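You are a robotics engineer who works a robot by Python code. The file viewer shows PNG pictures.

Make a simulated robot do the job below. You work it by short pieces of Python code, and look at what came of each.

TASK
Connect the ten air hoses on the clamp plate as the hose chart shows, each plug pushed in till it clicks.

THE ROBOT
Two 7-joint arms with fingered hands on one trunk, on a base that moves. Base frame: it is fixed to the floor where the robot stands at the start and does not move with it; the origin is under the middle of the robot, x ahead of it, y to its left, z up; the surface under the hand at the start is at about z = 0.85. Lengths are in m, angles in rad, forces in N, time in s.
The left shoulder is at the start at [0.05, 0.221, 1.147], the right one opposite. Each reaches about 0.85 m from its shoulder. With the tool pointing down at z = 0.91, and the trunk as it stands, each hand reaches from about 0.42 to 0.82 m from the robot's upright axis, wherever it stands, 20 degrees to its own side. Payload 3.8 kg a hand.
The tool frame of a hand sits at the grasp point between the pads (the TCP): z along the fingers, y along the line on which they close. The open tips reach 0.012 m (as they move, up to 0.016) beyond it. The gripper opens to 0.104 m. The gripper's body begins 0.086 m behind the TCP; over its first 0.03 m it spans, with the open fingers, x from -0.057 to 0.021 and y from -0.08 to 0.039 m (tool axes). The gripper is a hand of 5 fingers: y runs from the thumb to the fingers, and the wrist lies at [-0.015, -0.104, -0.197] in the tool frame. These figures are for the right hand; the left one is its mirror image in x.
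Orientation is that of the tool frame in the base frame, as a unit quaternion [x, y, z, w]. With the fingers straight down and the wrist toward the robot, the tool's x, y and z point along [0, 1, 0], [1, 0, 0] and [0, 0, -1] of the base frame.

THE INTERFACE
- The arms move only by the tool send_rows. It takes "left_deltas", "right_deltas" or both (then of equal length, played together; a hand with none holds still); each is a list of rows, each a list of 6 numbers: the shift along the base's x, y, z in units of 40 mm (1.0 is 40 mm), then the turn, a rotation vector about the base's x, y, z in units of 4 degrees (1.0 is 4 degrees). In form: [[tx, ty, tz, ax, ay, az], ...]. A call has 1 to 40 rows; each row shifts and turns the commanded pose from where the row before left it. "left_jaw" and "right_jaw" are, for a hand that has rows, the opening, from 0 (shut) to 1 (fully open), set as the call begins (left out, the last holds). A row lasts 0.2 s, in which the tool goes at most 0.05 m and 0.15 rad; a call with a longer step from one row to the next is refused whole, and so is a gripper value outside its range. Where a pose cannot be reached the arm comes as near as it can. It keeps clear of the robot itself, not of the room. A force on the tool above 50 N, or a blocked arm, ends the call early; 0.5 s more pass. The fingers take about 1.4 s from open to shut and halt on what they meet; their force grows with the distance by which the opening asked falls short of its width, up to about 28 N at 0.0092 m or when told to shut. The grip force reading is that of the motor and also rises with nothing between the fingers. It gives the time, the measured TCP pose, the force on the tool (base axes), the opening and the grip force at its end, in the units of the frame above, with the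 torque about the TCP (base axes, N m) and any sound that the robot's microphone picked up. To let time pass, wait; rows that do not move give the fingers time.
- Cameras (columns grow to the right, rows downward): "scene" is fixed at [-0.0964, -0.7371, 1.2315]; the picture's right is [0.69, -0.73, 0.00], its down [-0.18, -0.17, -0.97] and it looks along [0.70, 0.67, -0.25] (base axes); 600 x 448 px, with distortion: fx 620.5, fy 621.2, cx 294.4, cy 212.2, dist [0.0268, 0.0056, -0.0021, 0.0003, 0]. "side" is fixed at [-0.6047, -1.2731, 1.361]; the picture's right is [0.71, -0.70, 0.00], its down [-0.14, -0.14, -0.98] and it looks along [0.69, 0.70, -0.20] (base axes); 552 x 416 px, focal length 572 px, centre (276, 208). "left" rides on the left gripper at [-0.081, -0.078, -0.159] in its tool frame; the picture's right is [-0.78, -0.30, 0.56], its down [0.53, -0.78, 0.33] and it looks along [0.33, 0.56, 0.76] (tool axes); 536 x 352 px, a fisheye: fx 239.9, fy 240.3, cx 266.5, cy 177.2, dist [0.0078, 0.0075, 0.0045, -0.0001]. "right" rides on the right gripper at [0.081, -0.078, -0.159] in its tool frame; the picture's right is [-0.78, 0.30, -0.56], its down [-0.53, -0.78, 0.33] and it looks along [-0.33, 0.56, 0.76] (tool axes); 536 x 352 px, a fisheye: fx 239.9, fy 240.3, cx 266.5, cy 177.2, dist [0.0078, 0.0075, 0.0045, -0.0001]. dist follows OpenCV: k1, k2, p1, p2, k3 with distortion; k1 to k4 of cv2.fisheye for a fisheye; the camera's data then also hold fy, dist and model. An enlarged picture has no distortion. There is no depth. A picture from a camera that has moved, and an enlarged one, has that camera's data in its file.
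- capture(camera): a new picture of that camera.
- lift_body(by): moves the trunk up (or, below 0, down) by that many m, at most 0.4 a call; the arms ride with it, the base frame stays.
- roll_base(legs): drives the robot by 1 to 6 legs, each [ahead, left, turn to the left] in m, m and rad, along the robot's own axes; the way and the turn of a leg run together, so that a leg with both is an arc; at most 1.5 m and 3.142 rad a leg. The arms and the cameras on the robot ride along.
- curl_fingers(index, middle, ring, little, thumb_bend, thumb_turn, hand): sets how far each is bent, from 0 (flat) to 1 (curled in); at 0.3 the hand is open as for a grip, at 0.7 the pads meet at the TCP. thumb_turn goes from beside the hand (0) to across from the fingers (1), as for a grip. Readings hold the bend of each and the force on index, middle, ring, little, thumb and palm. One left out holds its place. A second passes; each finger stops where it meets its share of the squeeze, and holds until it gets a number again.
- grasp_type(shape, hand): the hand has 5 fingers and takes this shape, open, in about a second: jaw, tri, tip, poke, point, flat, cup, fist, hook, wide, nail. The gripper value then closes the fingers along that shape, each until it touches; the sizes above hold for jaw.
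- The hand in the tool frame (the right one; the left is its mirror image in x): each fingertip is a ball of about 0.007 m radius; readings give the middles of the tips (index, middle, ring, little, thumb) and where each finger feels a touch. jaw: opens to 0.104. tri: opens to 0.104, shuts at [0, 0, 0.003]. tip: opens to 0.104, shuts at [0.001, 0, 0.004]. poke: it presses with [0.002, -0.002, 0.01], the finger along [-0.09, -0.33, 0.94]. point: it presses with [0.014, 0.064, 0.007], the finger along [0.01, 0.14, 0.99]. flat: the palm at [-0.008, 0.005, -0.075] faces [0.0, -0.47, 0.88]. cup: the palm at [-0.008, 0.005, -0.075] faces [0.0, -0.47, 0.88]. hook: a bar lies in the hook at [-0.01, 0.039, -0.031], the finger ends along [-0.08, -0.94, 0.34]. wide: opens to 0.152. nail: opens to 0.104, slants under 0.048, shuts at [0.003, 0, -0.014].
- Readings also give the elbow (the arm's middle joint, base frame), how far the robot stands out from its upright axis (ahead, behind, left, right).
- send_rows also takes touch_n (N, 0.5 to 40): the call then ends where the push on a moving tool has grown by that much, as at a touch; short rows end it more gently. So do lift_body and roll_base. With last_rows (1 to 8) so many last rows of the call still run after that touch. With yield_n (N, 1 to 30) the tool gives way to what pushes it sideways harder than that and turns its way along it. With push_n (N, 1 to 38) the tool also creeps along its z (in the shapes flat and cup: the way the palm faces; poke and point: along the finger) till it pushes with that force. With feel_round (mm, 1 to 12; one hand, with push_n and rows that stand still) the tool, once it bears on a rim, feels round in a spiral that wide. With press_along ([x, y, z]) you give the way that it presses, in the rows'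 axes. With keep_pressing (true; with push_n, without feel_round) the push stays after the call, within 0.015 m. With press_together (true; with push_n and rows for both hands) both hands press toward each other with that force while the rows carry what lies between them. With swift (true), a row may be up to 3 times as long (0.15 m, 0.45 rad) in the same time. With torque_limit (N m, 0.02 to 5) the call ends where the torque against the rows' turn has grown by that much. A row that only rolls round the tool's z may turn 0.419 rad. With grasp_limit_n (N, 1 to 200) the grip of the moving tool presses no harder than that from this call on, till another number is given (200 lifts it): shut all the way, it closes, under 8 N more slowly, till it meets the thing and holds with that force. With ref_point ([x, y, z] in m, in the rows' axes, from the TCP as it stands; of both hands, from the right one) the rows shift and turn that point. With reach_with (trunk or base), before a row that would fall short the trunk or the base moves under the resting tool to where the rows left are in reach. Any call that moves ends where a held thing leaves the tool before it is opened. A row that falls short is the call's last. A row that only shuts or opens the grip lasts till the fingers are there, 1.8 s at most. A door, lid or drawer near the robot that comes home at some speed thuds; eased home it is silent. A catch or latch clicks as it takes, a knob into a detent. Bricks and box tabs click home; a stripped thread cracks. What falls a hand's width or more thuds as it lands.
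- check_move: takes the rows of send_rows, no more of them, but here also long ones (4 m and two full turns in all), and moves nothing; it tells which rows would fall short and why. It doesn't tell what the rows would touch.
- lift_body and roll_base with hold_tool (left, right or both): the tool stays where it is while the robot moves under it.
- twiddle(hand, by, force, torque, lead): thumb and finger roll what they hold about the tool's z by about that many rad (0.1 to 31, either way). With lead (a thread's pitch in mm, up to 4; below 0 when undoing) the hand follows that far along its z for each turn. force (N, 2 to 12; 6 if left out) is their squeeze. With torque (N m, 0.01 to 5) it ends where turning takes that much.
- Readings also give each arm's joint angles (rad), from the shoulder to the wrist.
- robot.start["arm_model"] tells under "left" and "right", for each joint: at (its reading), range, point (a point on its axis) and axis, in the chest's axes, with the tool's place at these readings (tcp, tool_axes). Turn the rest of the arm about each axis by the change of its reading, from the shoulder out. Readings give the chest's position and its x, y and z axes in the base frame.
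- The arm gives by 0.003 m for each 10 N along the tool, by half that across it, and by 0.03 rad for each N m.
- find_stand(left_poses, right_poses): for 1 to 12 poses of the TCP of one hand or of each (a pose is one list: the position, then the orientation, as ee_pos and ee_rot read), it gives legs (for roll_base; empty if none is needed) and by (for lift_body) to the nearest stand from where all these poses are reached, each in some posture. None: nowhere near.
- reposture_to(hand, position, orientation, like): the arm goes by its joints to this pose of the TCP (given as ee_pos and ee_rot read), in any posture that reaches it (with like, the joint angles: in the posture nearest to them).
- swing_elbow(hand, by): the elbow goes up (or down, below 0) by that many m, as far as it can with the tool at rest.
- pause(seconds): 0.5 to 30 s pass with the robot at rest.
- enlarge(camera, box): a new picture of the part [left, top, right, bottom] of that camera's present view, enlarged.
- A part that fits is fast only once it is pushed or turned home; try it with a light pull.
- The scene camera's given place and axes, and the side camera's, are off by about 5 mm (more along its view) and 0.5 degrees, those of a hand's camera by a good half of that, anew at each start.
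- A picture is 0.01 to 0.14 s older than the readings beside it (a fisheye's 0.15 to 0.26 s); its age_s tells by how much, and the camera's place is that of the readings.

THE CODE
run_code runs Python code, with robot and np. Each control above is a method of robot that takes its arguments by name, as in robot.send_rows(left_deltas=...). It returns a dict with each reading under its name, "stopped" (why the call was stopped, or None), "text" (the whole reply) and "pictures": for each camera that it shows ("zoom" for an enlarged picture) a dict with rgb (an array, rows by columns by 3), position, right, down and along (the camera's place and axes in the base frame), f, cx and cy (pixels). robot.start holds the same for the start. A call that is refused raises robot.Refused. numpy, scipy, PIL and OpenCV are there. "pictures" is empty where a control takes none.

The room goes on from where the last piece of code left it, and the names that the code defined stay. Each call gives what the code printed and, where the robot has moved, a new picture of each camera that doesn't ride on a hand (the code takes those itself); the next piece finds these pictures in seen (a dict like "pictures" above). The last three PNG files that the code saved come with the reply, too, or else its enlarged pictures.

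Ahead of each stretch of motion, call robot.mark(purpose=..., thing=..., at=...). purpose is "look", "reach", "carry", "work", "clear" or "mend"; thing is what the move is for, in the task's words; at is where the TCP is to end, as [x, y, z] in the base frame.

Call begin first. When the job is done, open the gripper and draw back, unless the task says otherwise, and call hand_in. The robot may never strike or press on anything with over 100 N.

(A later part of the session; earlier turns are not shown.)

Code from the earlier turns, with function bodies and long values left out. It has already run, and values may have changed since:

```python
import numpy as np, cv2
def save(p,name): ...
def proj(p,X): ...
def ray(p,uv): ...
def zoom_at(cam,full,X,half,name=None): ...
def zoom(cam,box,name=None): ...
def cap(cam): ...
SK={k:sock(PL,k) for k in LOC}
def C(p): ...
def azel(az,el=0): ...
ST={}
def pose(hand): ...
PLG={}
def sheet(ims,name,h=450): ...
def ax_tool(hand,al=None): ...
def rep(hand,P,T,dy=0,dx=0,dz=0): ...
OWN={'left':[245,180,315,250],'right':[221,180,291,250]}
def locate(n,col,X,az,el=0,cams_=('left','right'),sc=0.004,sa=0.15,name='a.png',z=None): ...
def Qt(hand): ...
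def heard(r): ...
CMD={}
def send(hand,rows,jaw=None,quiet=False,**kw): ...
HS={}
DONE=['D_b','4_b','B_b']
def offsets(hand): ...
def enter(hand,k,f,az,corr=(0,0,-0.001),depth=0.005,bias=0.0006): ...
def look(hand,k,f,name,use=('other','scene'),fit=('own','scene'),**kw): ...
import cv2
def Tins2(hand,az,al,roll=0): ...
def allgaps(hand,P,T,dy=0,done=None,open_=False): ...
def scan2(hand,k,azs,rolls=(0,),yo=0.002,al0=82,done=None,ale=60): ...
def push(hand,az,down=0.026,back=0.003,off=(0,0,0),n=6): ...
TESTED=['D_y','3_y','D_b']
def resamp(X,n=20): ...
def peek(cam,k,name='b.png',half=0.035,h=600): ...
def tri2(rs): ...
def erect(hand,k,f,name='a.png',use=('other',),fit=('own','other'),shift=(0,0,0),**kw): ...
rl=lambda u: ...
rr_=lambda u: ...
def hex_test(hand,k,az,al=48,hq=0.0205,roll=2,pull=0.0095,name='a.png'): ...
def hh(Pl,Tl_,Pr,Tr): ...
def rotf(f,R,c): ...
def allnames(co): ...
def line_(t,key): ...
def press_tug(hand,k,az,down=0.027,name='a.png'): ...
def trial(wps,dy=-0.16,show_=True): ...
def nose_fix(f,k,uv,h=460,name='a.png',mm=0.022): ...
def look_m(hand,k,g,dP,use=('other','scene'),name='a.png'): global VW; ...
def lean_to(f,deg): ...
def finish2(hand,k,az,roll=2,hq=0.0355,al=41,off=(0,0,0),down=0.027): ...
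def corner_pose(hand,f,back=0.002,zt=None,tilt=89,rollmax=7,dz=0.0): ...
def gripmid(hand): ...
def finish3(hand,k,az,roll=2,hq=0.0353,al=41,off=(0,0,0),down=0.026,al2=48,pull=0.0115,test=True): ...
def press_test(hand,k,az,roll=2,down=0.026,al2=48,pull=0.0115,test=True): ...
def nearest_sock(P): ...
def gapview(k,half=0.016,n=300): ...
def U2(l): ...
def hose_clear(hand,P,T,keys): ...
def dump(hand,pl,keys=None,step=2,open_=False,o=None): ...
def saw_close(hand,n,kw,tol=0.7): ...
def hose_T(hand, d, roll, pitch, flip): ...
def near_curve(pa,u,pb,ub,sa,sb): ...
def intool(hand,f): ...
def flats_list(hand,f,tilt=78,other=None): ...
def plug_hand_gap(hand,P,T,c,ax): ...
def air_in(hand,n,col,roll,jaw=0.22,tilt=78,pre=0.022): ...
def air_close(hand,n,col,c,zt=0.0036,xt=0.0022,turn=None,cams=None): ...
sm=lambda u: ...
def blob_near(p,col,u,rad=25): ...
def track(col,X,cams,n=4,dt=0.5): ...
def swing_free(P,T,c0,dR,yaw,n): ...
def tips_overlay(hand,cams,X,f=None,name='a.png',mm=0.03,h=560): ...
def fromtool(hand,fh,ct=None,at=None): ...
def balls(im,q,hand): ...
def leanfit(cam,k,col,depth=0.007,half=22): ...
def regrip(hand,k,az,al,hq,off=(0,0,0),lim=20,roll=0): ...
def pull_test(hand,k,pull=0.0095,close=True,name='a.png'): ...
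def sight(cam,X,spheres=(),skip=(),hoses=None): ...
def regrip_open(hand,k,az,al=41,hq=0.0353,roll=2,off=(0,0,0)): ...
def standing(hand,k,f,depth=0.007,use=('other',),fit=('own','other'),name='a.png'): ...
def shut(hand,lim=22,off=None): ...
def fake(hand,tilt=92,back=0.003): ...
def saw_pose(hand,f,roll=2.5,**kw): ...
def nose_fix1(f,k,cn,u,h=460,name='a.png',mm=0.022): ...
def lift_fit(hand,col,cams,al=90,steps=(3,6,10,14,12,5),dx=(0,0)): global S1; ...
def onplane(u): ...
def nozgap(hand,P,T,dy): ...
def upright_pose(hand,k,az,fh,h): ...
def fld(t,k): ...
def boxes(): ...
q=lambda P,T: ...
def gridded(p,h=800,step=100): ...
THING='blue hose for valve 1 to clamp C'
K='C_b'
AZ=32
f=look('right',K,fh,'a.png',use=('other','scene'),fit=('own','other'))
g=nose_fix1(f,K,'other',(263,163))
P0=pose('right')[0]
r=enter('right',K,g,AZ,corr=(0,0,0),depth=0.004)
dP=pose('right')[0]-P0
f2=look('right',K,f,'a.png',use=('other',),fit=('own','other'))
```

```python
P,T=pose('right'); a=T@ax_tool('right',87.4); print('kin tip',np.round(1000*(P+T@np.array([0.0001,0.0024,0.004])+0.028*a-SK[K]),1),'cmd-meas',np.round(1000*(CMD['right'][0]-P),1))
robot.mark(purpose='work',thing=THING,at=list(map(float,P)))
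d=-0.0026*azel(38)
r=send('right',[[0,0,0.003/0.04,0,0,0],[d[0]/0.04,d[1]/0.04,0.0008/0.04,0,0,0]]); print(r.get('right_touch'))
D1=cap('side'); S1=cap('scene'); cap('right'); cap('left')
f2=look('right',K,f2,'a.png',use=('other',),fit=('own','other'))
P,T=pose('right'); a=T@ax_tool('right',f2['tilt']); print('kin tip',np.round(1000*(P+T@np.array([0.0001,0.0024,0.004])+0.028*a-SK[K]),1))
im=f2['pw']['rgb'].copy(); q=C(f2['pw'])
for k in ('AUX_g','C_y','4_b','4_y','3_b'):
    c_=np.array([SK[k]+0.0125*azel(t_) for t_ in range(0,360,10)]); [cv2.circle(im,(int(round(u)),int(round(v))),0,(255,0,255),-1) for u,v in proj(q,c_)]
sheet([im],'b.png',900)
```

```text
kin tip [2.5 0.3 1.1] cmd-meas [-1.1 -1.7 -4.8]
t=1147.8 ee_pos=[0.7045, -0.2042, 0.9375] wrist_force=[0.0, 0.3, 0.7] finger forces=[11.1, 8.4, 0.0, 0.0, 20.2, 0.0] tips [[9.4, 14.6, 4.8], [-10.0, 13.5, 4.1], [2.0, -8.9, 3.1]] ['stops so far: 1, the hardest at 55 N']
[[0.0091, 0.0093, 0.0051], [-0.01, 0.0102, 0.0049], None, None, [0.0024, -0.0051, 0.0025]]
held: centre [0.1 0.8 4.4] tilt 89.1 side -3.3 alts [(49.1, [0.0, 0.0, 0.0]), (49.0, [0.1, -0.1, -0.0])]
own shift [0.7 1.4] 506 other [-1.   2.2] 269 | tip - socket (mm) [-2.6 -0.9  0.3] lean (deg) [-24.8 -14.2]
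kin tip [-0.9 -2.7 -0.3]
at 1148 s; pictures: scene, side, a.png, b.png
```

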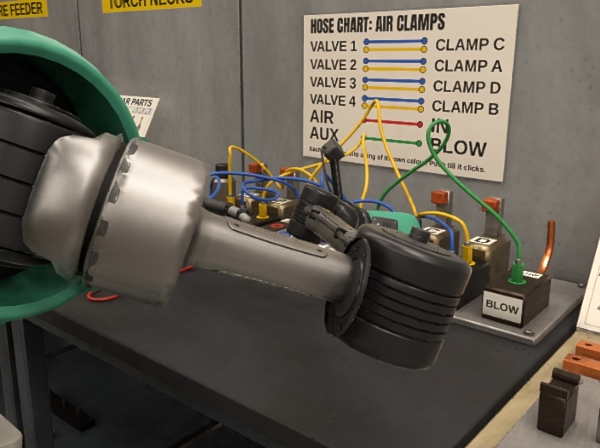

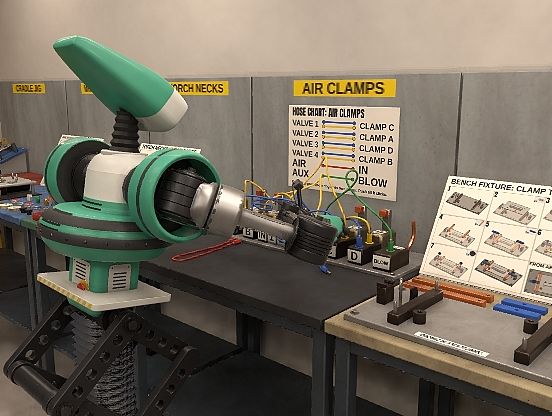

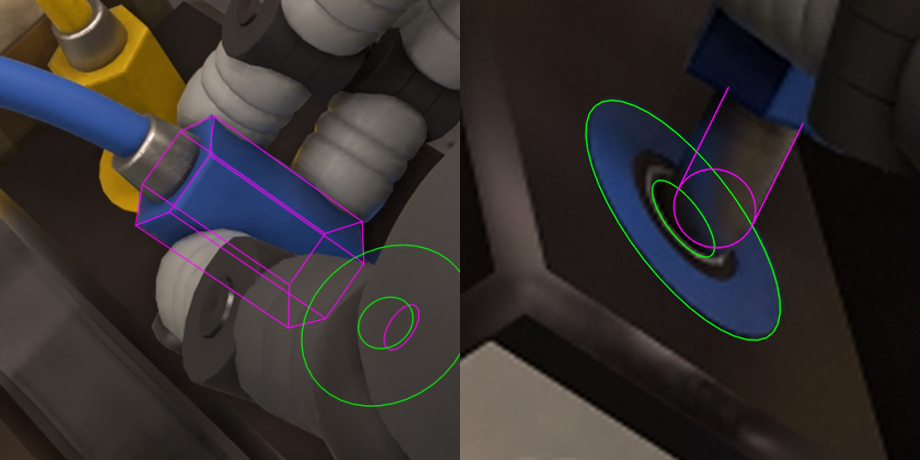

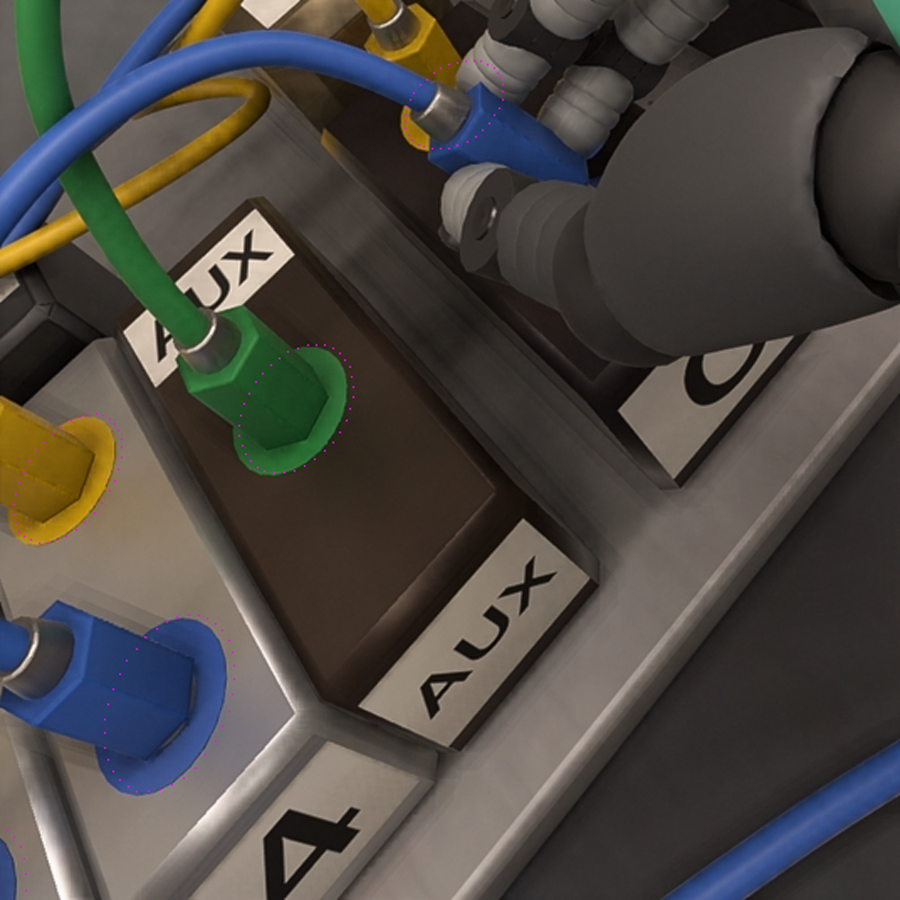

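```python
P0=pose('right')[0]; d=(0.0004*azel(40)+[0,0,-0.004])/2
r=send('right',[[*map(float,d/0.04),0,0,0]]*2); dP=pose('right')[0]-P0; print(np.round(dP*1000,1),r.get('right_touch'))
D1=cap('side'); S1=cap('scene'); cap('right'); cap('left')
f3=look('right',K,f2,'a.png',use=('other',),fit=('own','other'))
```

```text
t=1148.6 ee_pos=[0.7043, -0.2023, 0.9369] wrist_force=[1.2, 0.3, 3.7] finger forces=[11.6, 8.4, 0.0, 0.1, 20.0, 0.0] tips [[9.4, 14.6, 4.8], [-10.0, 13.5, 4.1], [3.0, -8.8, 2.2]] ['stops so far: 1, the hardest at 55 N']
[-0.2  1.9 -0.6] [[0.0085, 0.01, 0.005], [-0.0095, 0.0107, 0.0027], None, None, [0.0026, -0.005, 0.0027]]
held: centre [-0.8  1.6  4.1] tilt 87.7 side -2.3 alts [(48.0, [0.0, 0.0, 0.0]), (47.8, [-0.0, 0.0, 0.0])]
own shift [0.  1.4] 519 other [-1.8  2.8] 259 | tip - socket (mm) [-1.4 -0.2 -1.3] lean (deg) [-23.2 -14.2]
at 1149 s; pictures: scene, side, a.png
```

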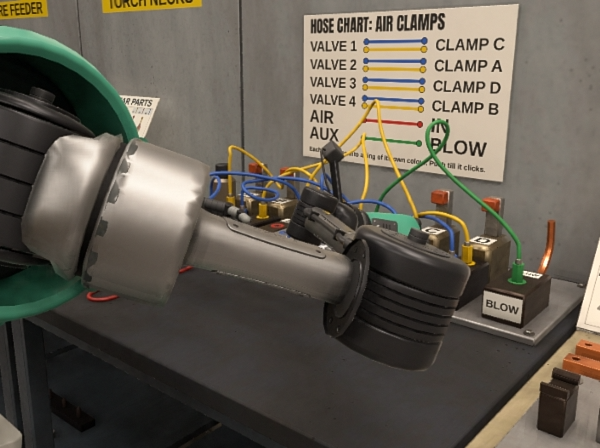

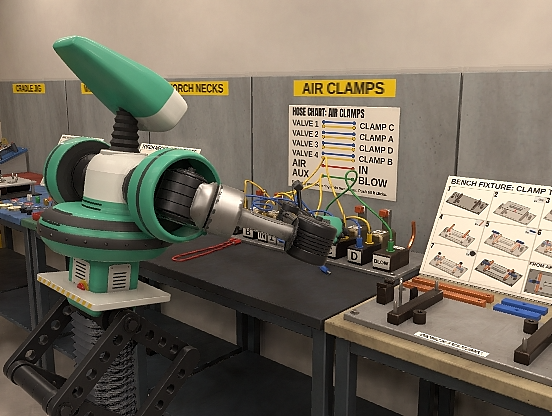

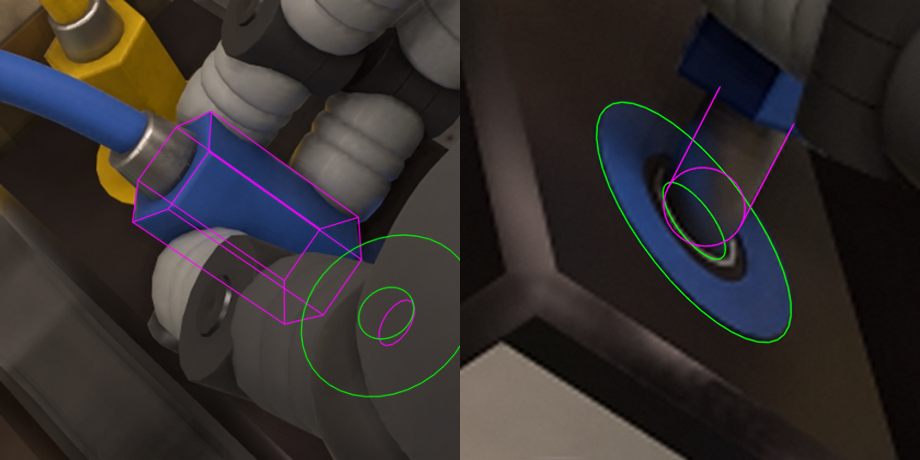

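```python
f4=erect('right',K,f3,shift=(0,0,-0.001)); print(offsets('right'))
```

```text
t=1150.8 ee_pos=[0.6932, -0.2103, 0.9303] wrist_force=[0.6, 2.0, 8.2] finger forces=[11.0, 8.6, 0.0, 0.0, 18.8, 0.0] tips [[9.4, 14.6, 4.8], [-8.4, 13.3, 4.2], [1.6, -6.3, 1.7]] ['stops so far: 1, the hardest at 55 N']
[0.04, -0.1, 0.02] [[0.0099, 0.0107, 0.0044], [-0.0077, 0.0109, 0.0106], None, None, [0.0029, -0.0029, 0.0035]] []
held: centre [4.9 2.4 5.1] tilt 47.9 side -2.8 alts [(53.7, [0.0, 0.0, 0.0]), (50.5, [1.1, -0.8, 0.0])]
own shift [1.1 2. ] 334 other [1.6 1. ] 234 | tip - socket (mm) [ 0.4 -0.3 -8.2] lean (deg) [-1.3  0.4]
[-0.4, 6.4, 1.8]
at 1151 s; pictures: scene, side, a.png
```

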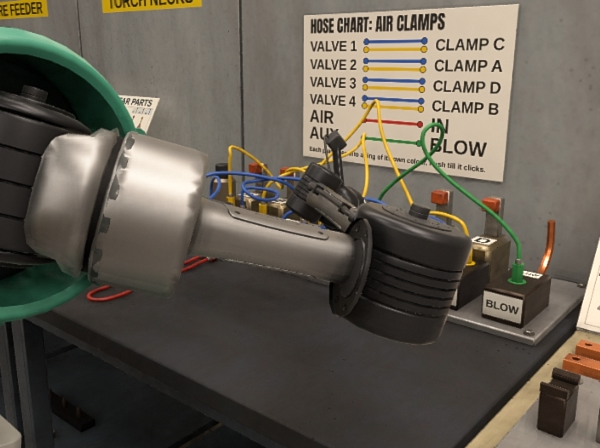

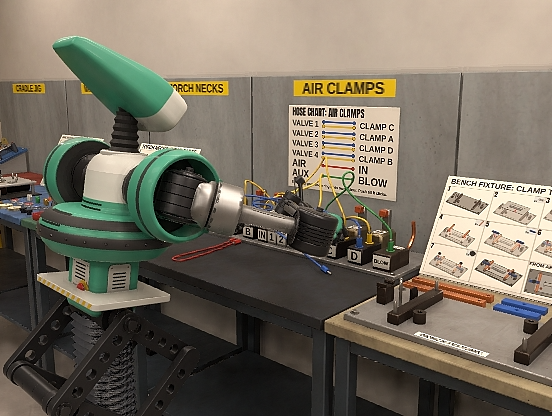

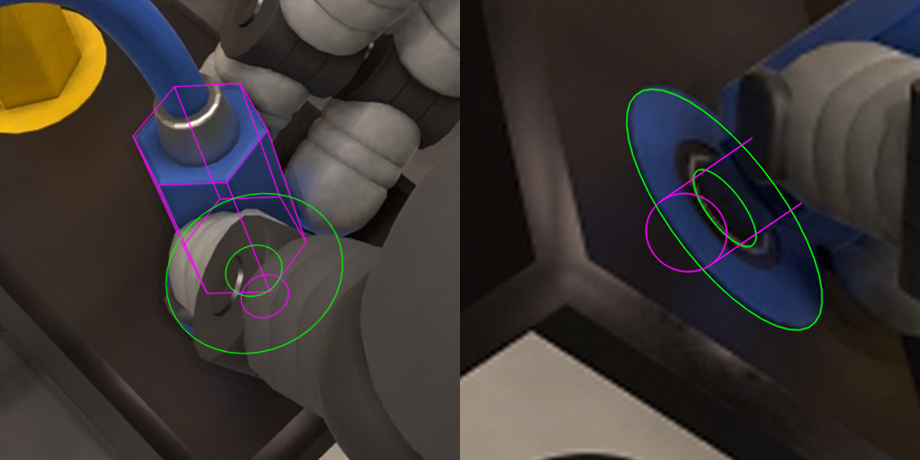

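```python
r=regrip_open('right',K,AZ,al=41,hq=0.0345)
D1=cap('side'); S1=cap('scene'); cap('right'); cap('left')
g=standing('right',K,f4,depth=0.008)
```

```text
t=1153.0 ee_pos=[0.6949, -0.2135, 0.9497] wrist_force=[0.0, 0.6, -0.3] finger forces=[0.0, 0.1, 0.0, 0.0, 0.1, 0.0] tips [[9.2, 18.1, 4.3], [-9.1, 16.3, 3.7], [1.6, -18.8, 3.0]] ['stops so far: 1, the hardest at 55 N']
held: centre [-8.5 -3.8 16.9] tilt 41.2 side -1.2 alts [(39.0, [0.0, 0.0, 0.0]), (38.9, [0.0, -0.0, 0.0])]
own shift [-0.6  0.4] 267 other [0.2 0.3] 358 | tip - socket (mm) [-0.6  1.1 -7.4] lean (deg) [ 0.  -0.6]
collar - socket [-1.2  1.9 34.6] collar - grip point [ 0.5  3.8 -0.7]
at 1153 s; pictures: scene, side, a.png
```

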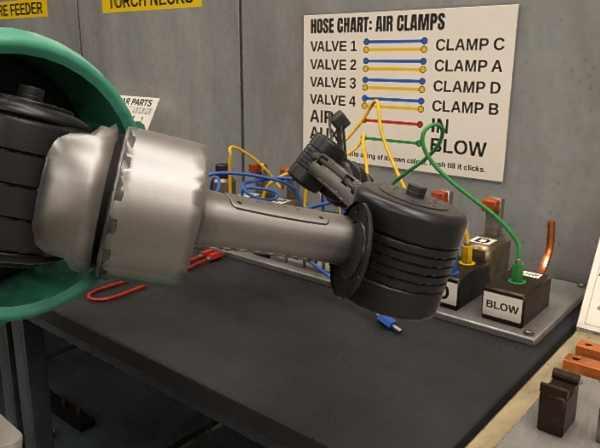

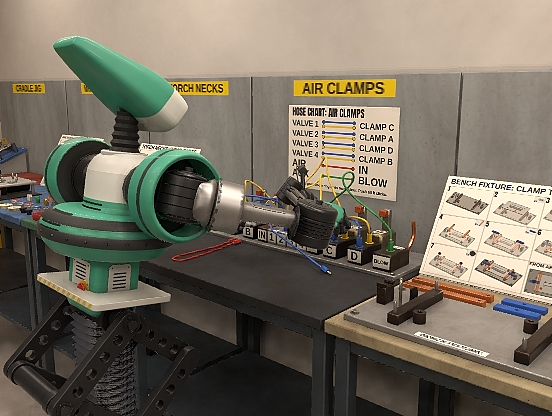

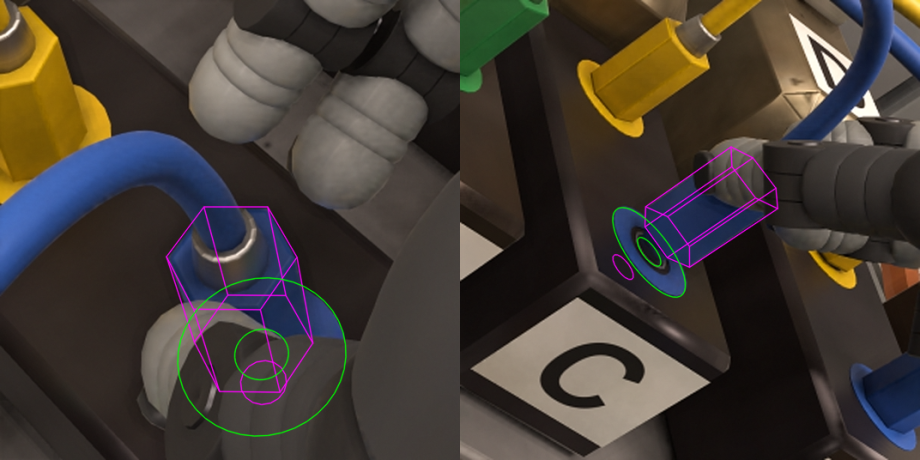

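```python
r=shut('right',off=(0.0005,0.0022,-0.0005))
ok=ST['right_finger forces'][4]>8
if ok:
    r=push('right',AZ)
sheet([peek('left',K,name=None),zoom('right',OWN['right'])],'a.png',450)
```

```text
t=1155.1 ee_pos=[0.6961, -0.2103, 0.9513] wrist_force=[-0.7, -1.8, 0.0] finger forces=[1.9, 6.6, 0.0, 0.0, 6.1, 0.1] tips [[8.9, 6.6, 4.6], [-8.2, 9.5, 4.3], [0.8, -11.1, 2.1]] ['stops so far: 1, the hardest at 55 N']
t=1155.9 ee_pos=[0.696, -0.2105, 0.9517] wrist_force=[-0.8, -1.6, 1.0] finger forces=[4.9, 10.7, 0.0, 0.1, 11.4, 0.0] tips [[9.5, 4.9, 3.6], [-7.4, 9.2, 4.6], [1.1, -10.4, 2.7]] ['stops so far: 1, the hardest at 55 N']
[[0.005, 0.0018, 0.0052], [-0.0065, 0.0076, 0.0085], None, None, [0.0016, -0.0064, 0.0043]] [1.6, 3.9, 1.6]
t=1157.5 ee_pos=[0.693, -0.2122, 0.9428] wrist_force=[0.5, -1.8, 26.2] finger forces=[5.7, 14.9, 0.0, 0.1, 24.9, 0.0] tips [[11.8, 5.2, 4.0], [-10.0, 9.4, 6.0], [3.1, -8.8, 1.9]] ['heard: snap', 'stops so far: 1, the hardest at 55 N']
['heard: snap'] [[0.008, 0.0042, 0.0034], [-0.0087, 0.0081, 0.0127], None, None, [0.0015, -0.0042, 0.0045]] [-0.07, -0.12, 0.03]
at 1158 s; pictures: scene, side, a.png
```

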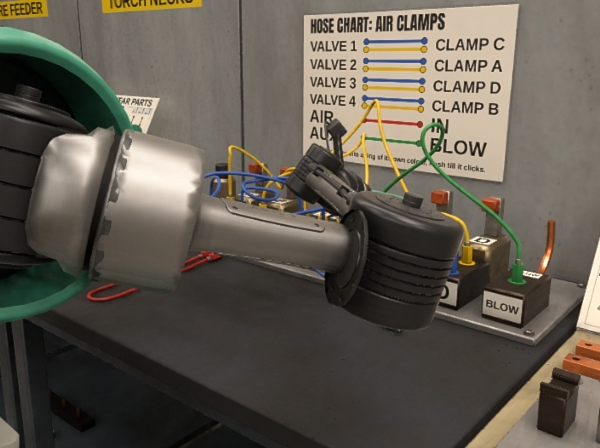

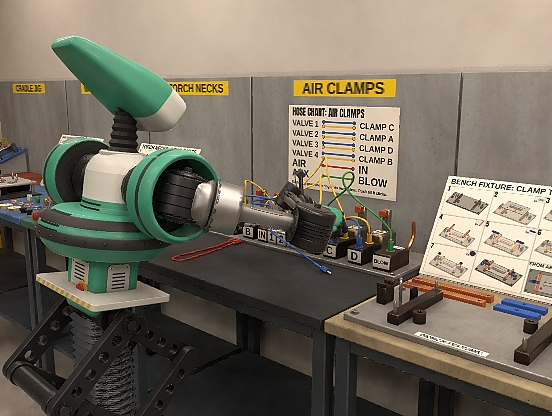

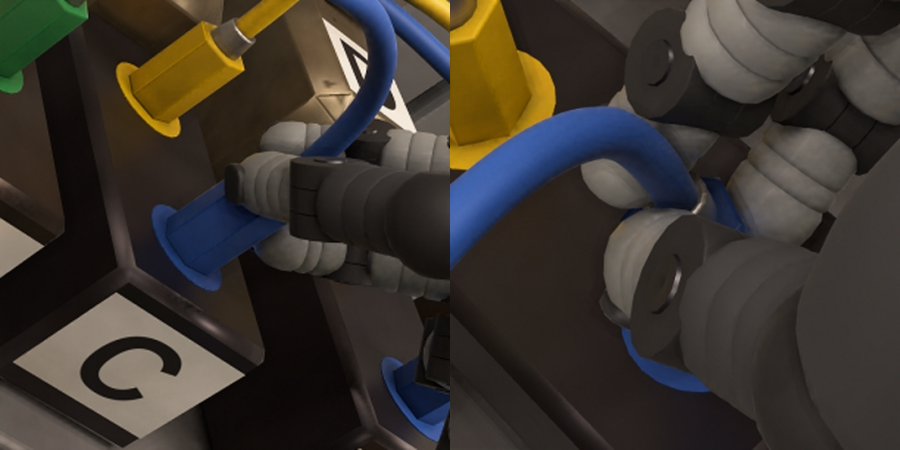

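```python
r=hex_test('right',K,AZ,al=48,roll=2,pull=0.0115); print(ST['right_finger forces'],ST['right_wrist_force'])
```

```text
t=1159.0 ee_pos=[0.6982, -0.2121, 0.9337] wrist_force=[-0.2, 0.2, -0.5] finger forces=[0.0, 0.1, 0.1, 0.0, 0.1, 0.0] tips [[8.7, 17.8, 3.6], [-8.8, 18.2, 4.6], [0.9, -19.3, 3.1]] ['stops so far: 1, the hardest at 55 N']
t=1160.6 ee_pos=[0.6963, -0.2125, 0.9335] wrist_force=[-2.4, 1.4, 1.1] finger forces=[10.7, 9.6, 0.0, 0.0, 21.8, 0.0] tips [[9.3, 11.0, 4.2], [-9.3, 10.3, 3.4], [0.2, -12.0, 2.8]] ['stops so far: 1, the hardest at 55 N']
[-1.3, 2.6, 0.5]
t=1162.2 ee_pos=[0.6972, -0.2118, 0.942] wrist_force=[-1.3, 2.4, -10.1] finger forces=[6.6, 11.3, 0.0, 0.0, 20.8, 0.0] tips [[10.9, 7.0, 2.8], [-9.4, 11.2, 3.5], [-4.1, -10.6, 2.2]] ['stops so far: 1, the hardest at 55 N']
rise 8.5 [] [-0.99  0.46  0.05] [-2.4, 1.0, -9.7]
[6.6, 11.3, 0.0, 0.0, 20.8, 0.0] [-1.3, 2.4, -10.1]
at 1162 s; pictures: scene, side, a.png
```

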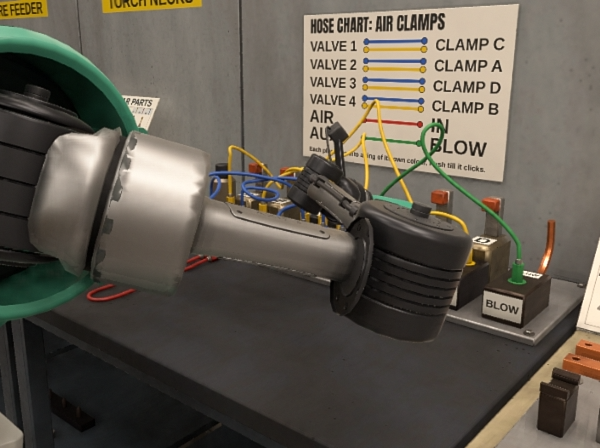

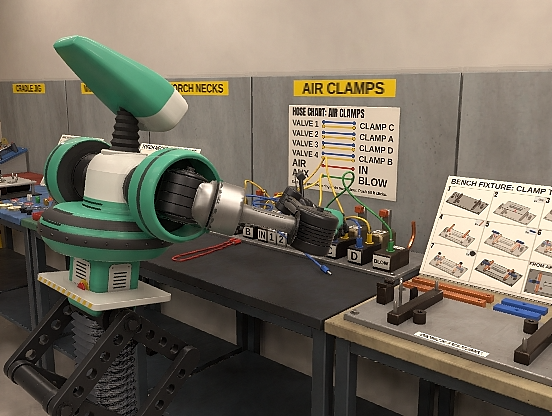

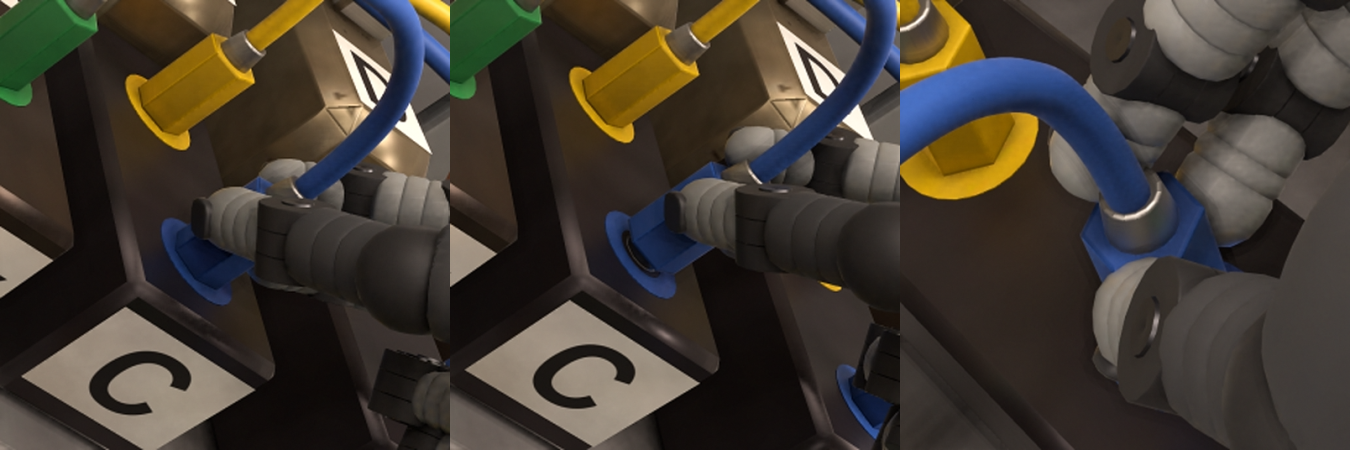

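```python
robot.mark(purpose='work',thing=THING,at=list(map(float,SK[K]+[0,0,0.022])))
r=send('right',[[0,0,-0.0044/0.04,0,0,0]]*5); print(heard(r))
DONE.append('C_b'); TESTED.append('C_b') if isinstance(TESTED,list) else print(TESTED)
D1=cap('side'); S1=cap('scene'); cap('right'); Lp=cap('left'); Rp=cap('right')
sheet([peek('left',K,name=None,half=0.02),Rp],'a.png',500)
pa=zoom_at('left',C(Lp),np.array([0.6,-0.13,0.92]),150); save(gridded(pa,900),'b.png')
pb=zoom_at('side',C(D1),np.array([0.62,-0.13,0.93]),62); save(gridded(pb,800),'c.png')
```

```text
t=1163.6 ee_pos=[0.697, -0.2126, 0.9377] wrist_force=[-2.9, 0.5, 13.2] finger forces=[10.1, 13.5, 0.0, 0.0, 25.0, 0.1] tips [[9.7, 6.4, 3.8], [-9.4, 11.2, 3.5], [-1.2, -11.1, 2.2]] ['stops so far: 1, the hardest at 55 N']
[]
at 1164 s; pictures: scene, side, a.png, b.png, c.png
```

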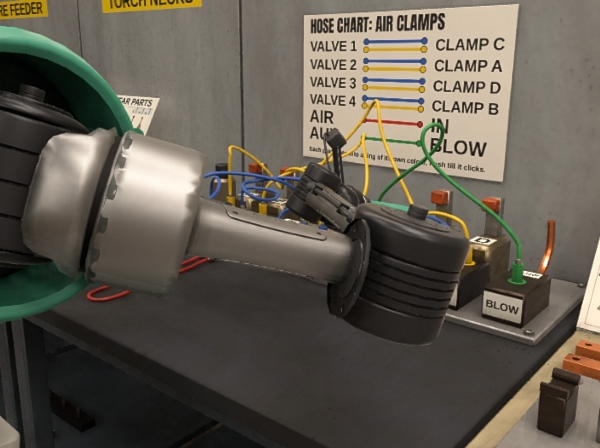

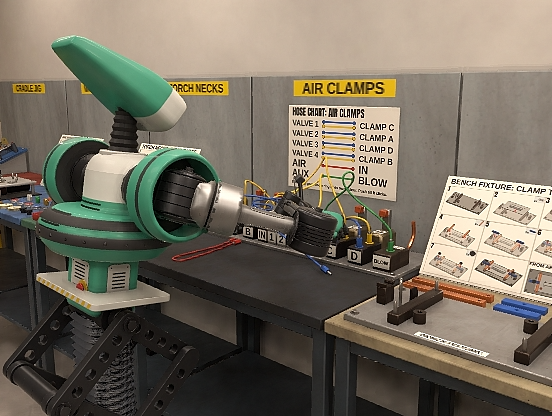

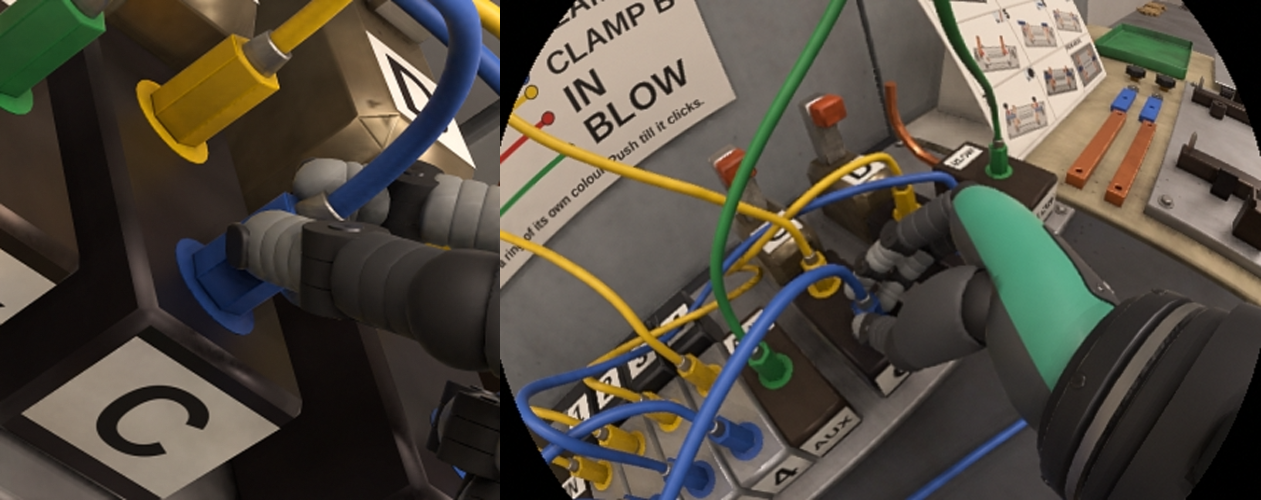

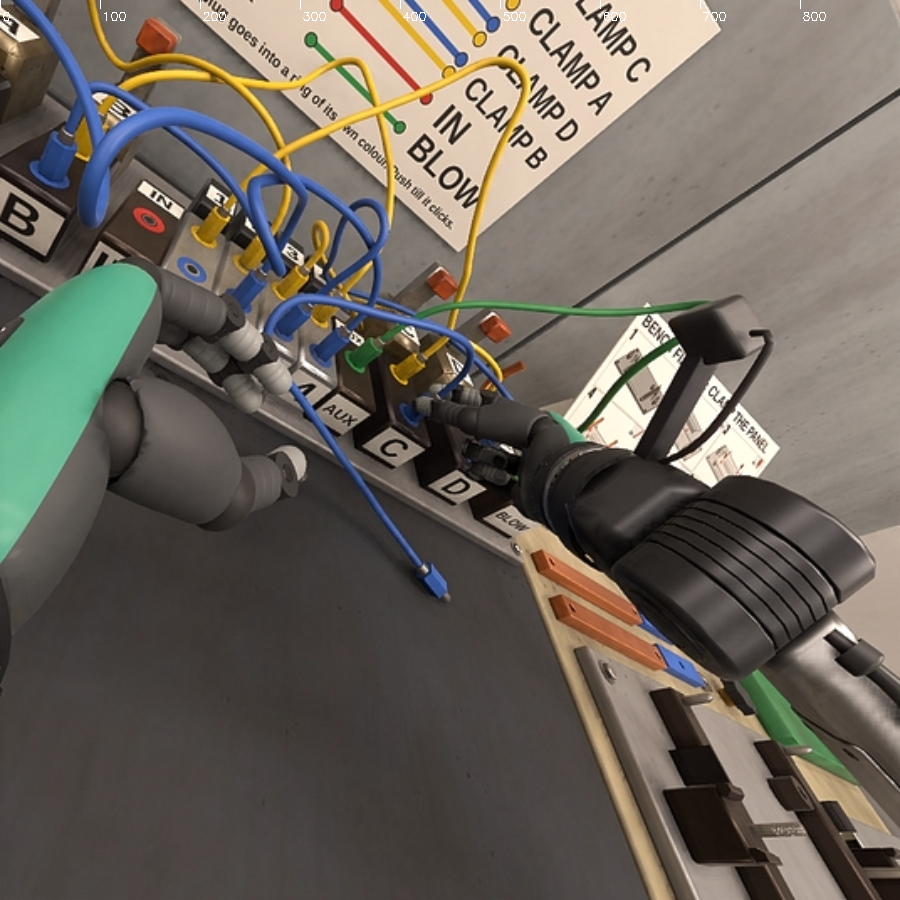

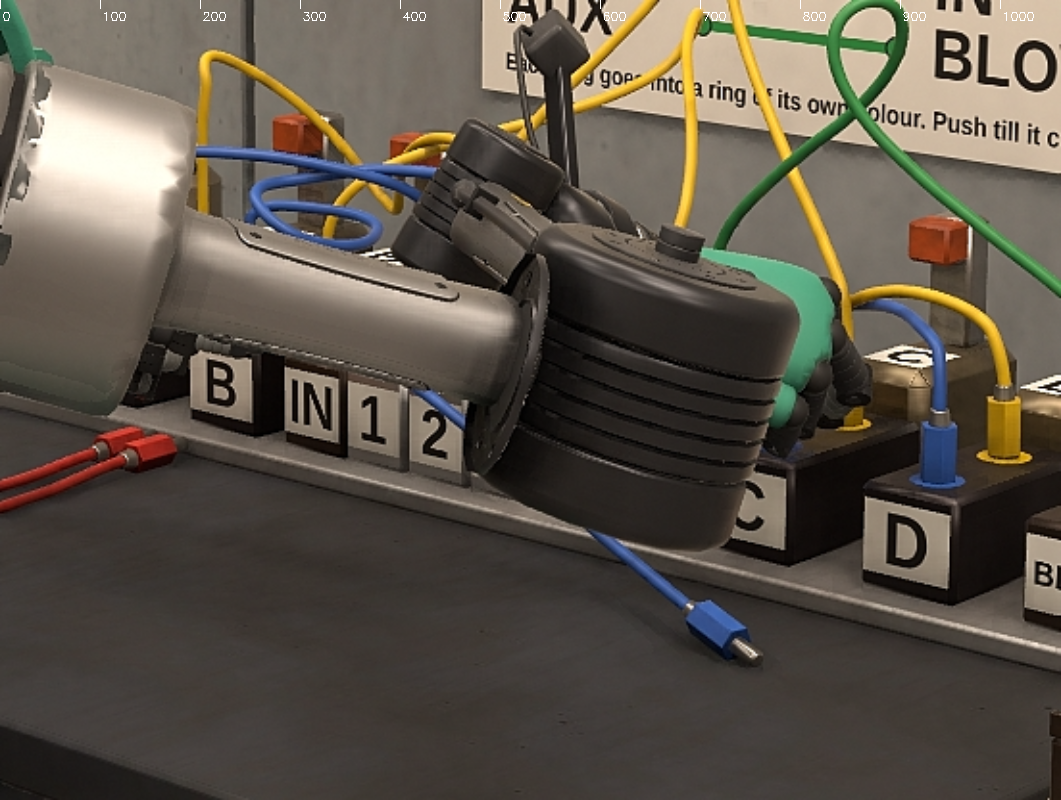

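```python
X=tri2([ray(C(pa),np.array([432,580])*pa['rgb'].shape[0]/900),ray(C(pb),np.array([718,628])*pb['rgb'].shape[0]/800)]); print(X)
f=locate('b4R','b',X[0],-100,el=-17,cams_=('left','side'),name='a.png')
ims=[]
for p in(pa,pb):
    im=cv2.resize(p['rgb'],None,fx=1.6,fy=1.6); q=C(p)
    for k,c_ in(('4Bb',(255,0,255)),('2Ab',(0,255,255)),('3Db',(255,255,255))): [cv2.circle(im,(int(u*1.6),int(v*1.6)),1,c_,-1) for u,v in proj(q,resamp(HS[k],60)) if abs(u)<3000 and abs(v)<3000]
    ims.append(im)
sheet(ims,'b.png',800)
```

```text
(array([ 0.58668333, -0.27018462,  0.86079776]), [0.0002941651276345956, 0.00029416512763466725])
b4R [ 0.5879 -0.2689  0.8595] az -100.0 el -13.8 roll 0 cost -95.0 
[(95.0, [0.0, 0.0, 0.0]), (94.8, [0.0, -0.0, -0.0]), (93.4, [0.0, -0.1, -0.0]), (8.6, [-0.0, -0.2, 0.1])]
at 1164 s; pictures: a.png, b.png
```

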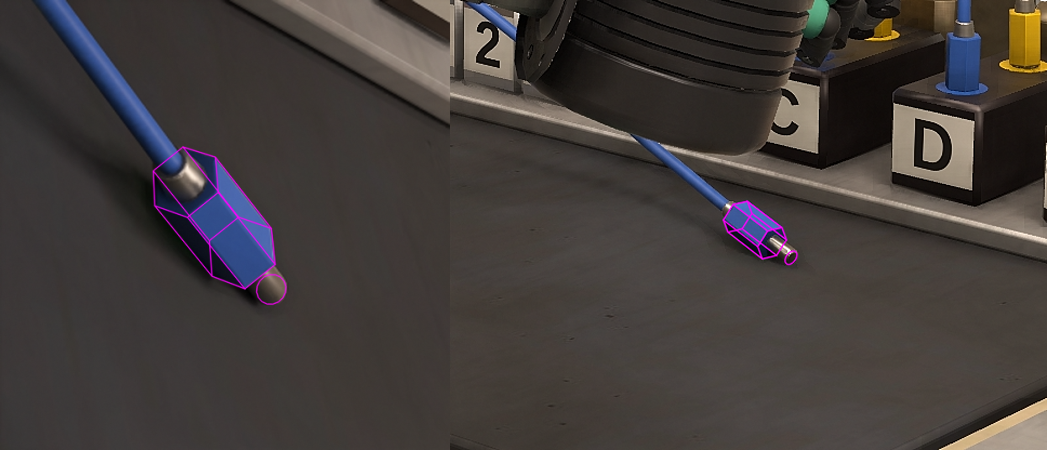

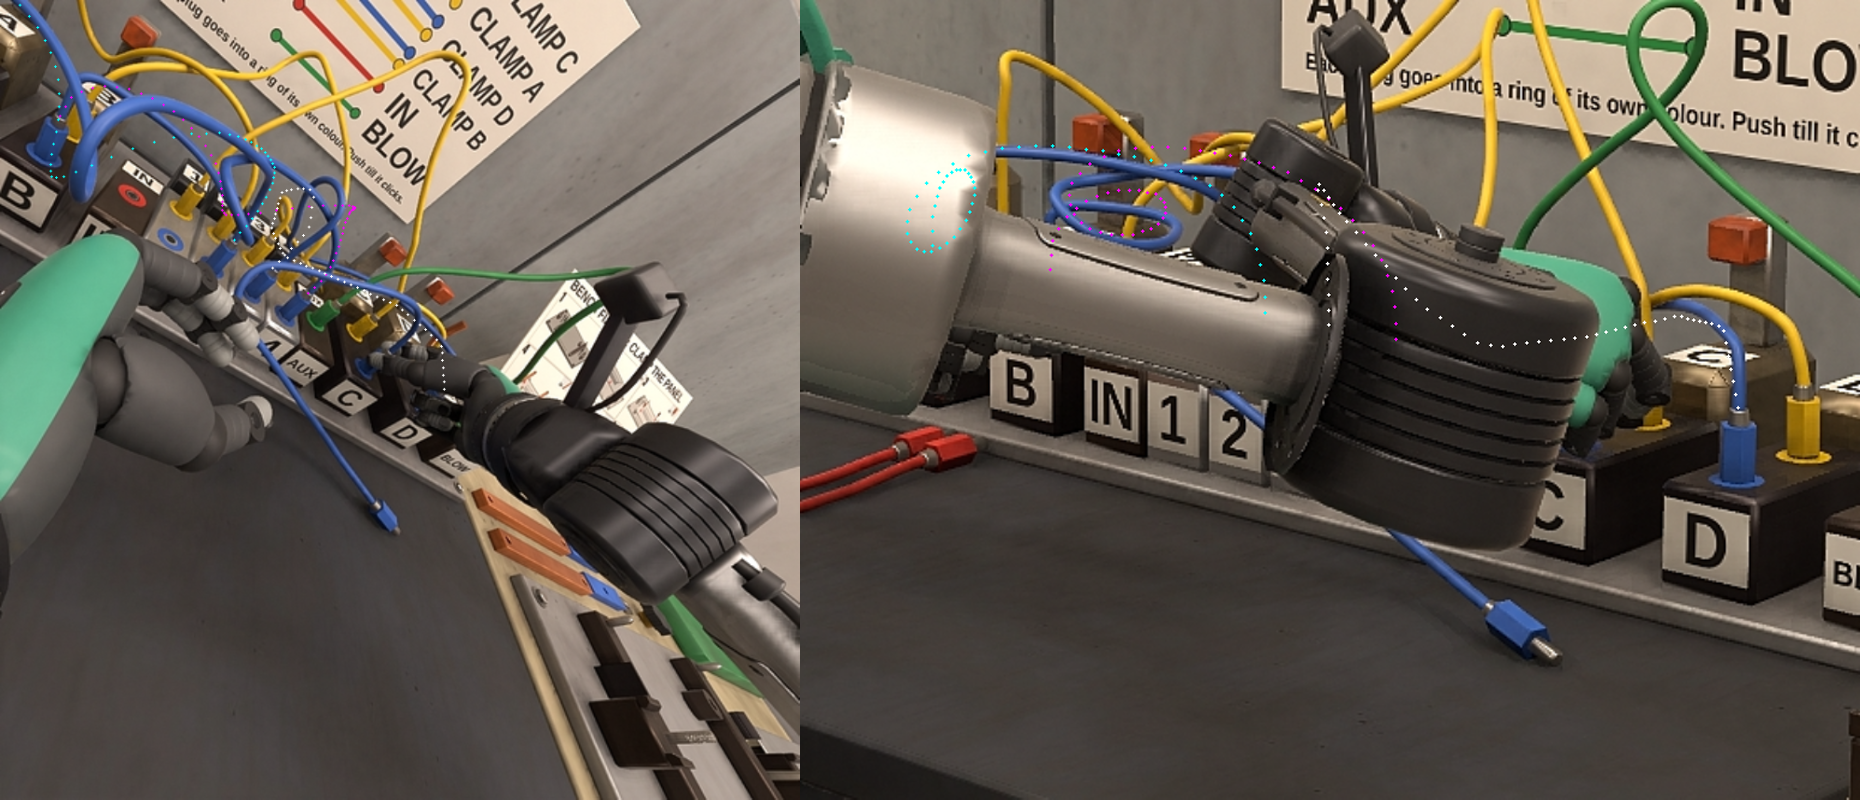

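```python
pr_=zoom_at('right',C(Rp),np.array([0.66,-0.09,0.97]),130); save(gridded(pr_,900),'a.png'); print(pr_['rgb'].shape,pa['rgb'].shape,pb['rgb'].shape)
# lower leg from left and side views
ua=[(424,567),(400,532),(360,476),(320,420),(292,382)]; ub=[(688,606),(640,570),(590,530),(500,458),(462,425),(415,390)]
sa_=pa['rgb'].shape[0]/900; sb_=pb['rgb'].shape[0]/800
pts=[near_curve(pa,u,pb,ub,sa_,sb_) for u in ua]
for x in pts: print(np.round(x[0],4),round(x[1],4),x[2],round(np.linalg.norm(x[0]-PLG['b4R']['c']),3))
print(np.round(PLG['b4R']['c']-np.outer([0.023,0.05,0.075],PLG['b4R']['ax']),4))
```

```text
(536, 536, 3) (536, 536, 3) (416, 552, 3)
[ 0.5808 -0.2414  0.8755] 0.0 59 0.033
[ 0.5803 -0.1928  0.8952] 0.0 103 0.084
[ 0.5858 -0.1336  0.9153] 0.0 150 0.146
[ 0.5879 -0.0808  0.9346] 0.0 192 0.203
[ 0.6061 -0.0584  0.9315] 0.0019 196 0.223
[[ 0.5918 -0.2469  0.865 ]
 [ 0.5963 -0.221   0.8714]
 [ 0.6006 -0.1971  0.8774]]
at 1164 s; pictures: a.png
```

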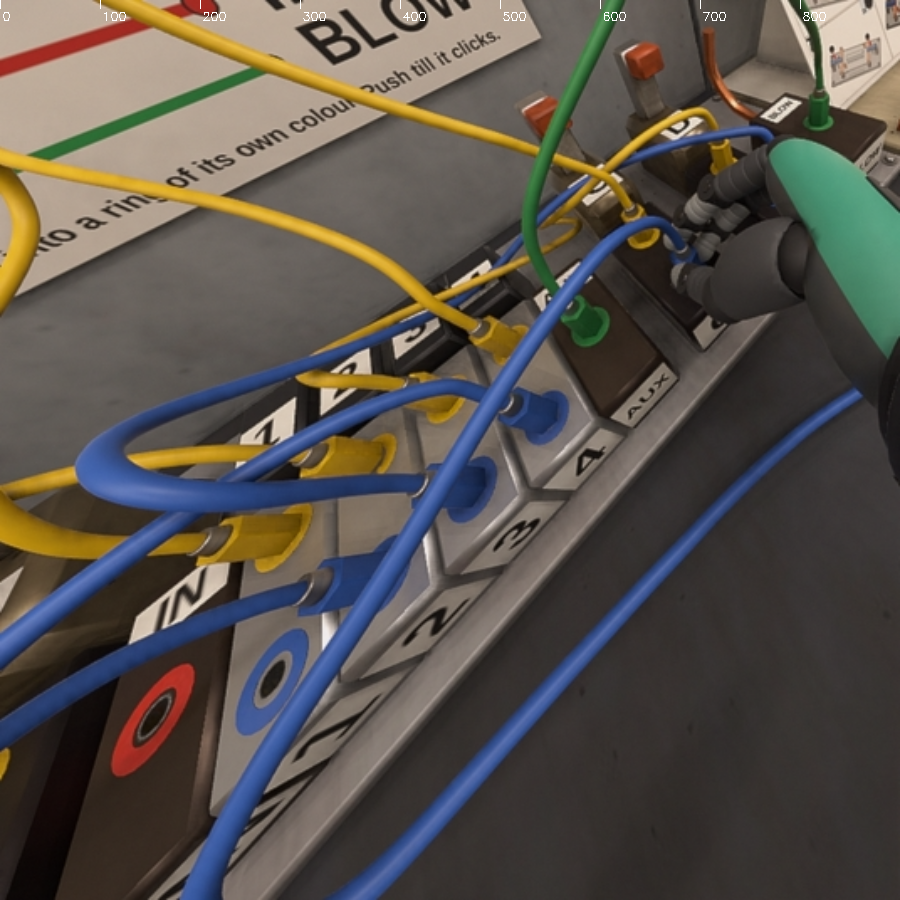

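```python
s9=536/900
ur=[(858,397),(790,440),(700,525),(600,635),(500,750),(420,840),(350,898)]
low=[near_curve(pa,u,pr_,ur,s9,s9) for u in [(400,532),(380,503),(360,476),(340,447),(320,420),(292,382),(280,364)]]
for x in low: print(np.round(x[0],4),round(x[1],4),x[2],round(np.linalg.norm(x[0]-PLG['b4R']['c']),3))
uu=[(680,245),(660,222),(620,235),(570,290),(500,390),(420,530),(330,665),(250,790),(205,880)]
upp=[near_curve(pa,u,pr_,uu,s9,s9) for u in [(445,391),(465,370),(468,345),(440,328),(380,313),(320,301),(285,308),(271,328)]]
for x in upp: print(np.round(x[0],4),round(x[1],4),x[2])
```

```text
[ 0.597  -0.2144  0.8787] 0.0001 51 0.058
[ 0.6034 -0.1836  0.8879] 0.0002 63 0.091
[ 0.607  -0.1546  0.8967] 0.0004 76 0.122
[ 0.6081 -0.1231  0.9087] 0.0002 94 0.155
[ 0.6083 -0.095   0.919 ] 0.0 115 0.185
[ 0.6077 -0.0591  0.9327] 0.0001 153 0.223
[ 0.608  -0.0444  0.9387] 0.0 174 0.239
[ 0.6206 -0.1441  0.9851] 0.0001 33
[ 0.5982 -0.1205  1.0121] 0.0002 27
[ 0.6817 -0.1731  0.9997] 0.0002 61
[ 0.5801 -0.0752  1.0271] 0.0 7
[ 0.6413 -0.0808  0.9916] 0.0 135
[ 0.6427 -0.0469  0.9726] 0.0 157
[ 0.5724 -0.0086  0.9903] 0.0 0
[ 0.5734 -0.011   0.9766] 0.0001 9
at 1164 s; pictures: none, as the robot has not moved
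```

```python
fb=PLG['b4R']
HB=np.array([fb['c']-0.023*fb['ax']]+[x[0] for x in low]+[[0.62,-0.03,0.95],[0.643,-0.047,0.973],[0.65,-0.085,0.992],[0.682,-0.173,1.0],[0.694,-0.2,0.98],[0.698,-0.21,0.95]])
HS['b4up']=resamp(HB[-7:],24)
s=0.072; Xh=low[0][0]+(low[1][0]-low[0][0])*(s-0.058)/(0.091-0.058); dh=low[0][0]-low[1][0]; dh/=np.linalg.norm(dh); print(Xh,dh)
Th=hose_T('right',dh,0,-8,1); Ph=Xh-Th@Qt('right'); print(np.round(Th[:,2],2),rep('right',Ph,Th),allgaps('right',Ph,Th,0.008),hose_clear('right',Ph,Th,['b4up','g']),int(1000*hh(*pose('left'),Ph,Th)))
for A in(60,75,90):
    Tr=Tins2('right',A,82); cp=np.array([0.535,-0.085,0.95]); Pr=cp+[0,0,s]-Tr@Qt('right')
    out=[]
    for B in(-75,-60,-45,-30,-15):
        Tl=Tins2('left',B,78); Pl=cp-Tl@Qt('left'); out.append(int(1000*hh(Pl,Tl,Pr,Tr)))
    print(A,rep('right',Pr,Tr),'hands',out,hose_clear('right',Pr,Tr,['4Bb','2Ab','g']))
for B in(-75,-60,-45,-30,-15):
    Tl=Tins2('left',B,78); Pl=cp-Tl@Qt('left'); print(B,rep('left',Pl,Tl),hose_clear('left',Pl,Tl,['4Bb','2Ab']))
scan2('left','1_b',[-50,-40,-30,-20,-10],rolls=(0,6),al0=78)
```

```text
[ 0.59968793 -0.20134051  0.88258177] [-0.19434123 -0.93936807 -0.28252276]
[ 0.03  0.14 -0.99] ([1.43, 0.73, -1.42, 1.79, 0.77, -1.27, 1.39], 0.73, [0.3, -0.49, 1.08]) [24 26 46 54] [54, 91] 108
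60 ([0.37, 0.45, -0.63, 2.27, -0.16, -0.83, 2.12], 0.24, [0.16, -0.43, 0.89]) hands [38, 35, 31, 26, 13] [70, 121, 160]
75 ([0.71, 0.83, -0.86, 2.19, 0.12, -0.52, 2.34], 0.33, [0.2, -0.52, 0.98]) hands [41, 38, 35, 31, 26] [67, 118, 149]
90 ([1.04, 0.96, -1.15, 2.02, 0.77, -0.15, 1.9], 0.49, [0.23, -0.54, 1.04]) hands [40, 41, 38, 35, 31] [64, 114, 140]
-75 ([0.39, 0.74, -0.63, 2.11, 0.33, -0.41, 1.86], 0.41, [0.15, 0.31, 0.93]) [41, 59]
-60 ([0.16, 0.41, -0.49, 2.2, -0.1, -0.65, 1.91], 0.31, [0.1, 0.23, 0.87]) [54, 74]
-45 ([0.06, 0.18, -0.55, 2.21, -0.59, -0.8, 2.07], 0.31, [0.07, 0.16, 0.85]) [66, 88]
-30 ([0.09, 0.06, -0.69, 2.13, -0.99, -1.03, 2.31], 0.39, [0.08, 0.12, 0.85]) [73, 102]
-15 ([0.19, -0.05, -0.8, 1.97, -1.24, -1.32, 2.47], 0.35, [0.1, 0.09, 0.86]) [81, 112]
left 1_b -50 0 entry [11  0 12 18] erect [ 8  9 18 24] press [10 11 21 25]
left 1_b -50 6 entry [12  2 10 17] erect [ 9 10 18 25] press [10 12 21 25]
left 1_b -40 0 entry [11  3 10 16] erect [ 8 13 16 22] press [10 15 18 23]
left 1_b -40 6 entry [12  4  8 15] erect [ 9 13 16 22] press [10 15 18 23]
left 1_b -30 0 entry [11  8  9 15] erect [ 8 15 14 20] press [10 17 17 21]
left 1_b -30 6 entry [12  9  7 14] erect [ 9 14 14 21] press [10 16 16 21]
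left 1_b -20 0 entry [11 10  9 14] erect [ 8 15 12 18] press [10 17 15 19]
left 1_b -20 6 entry [12 12  6 12] erect [ 9 14 12 18] press [10 16 15 19]
left 1_b -10 0 entry [11 11  9 11] erect [ 8 15 11 15] press [10 17 13 17]
left 1_b -10 6 entry [12 13  5  9] erect [ 9 14 10 14] press [10 16 13 17]
at 1164 s; pictures: none, as the robot has not moved
```

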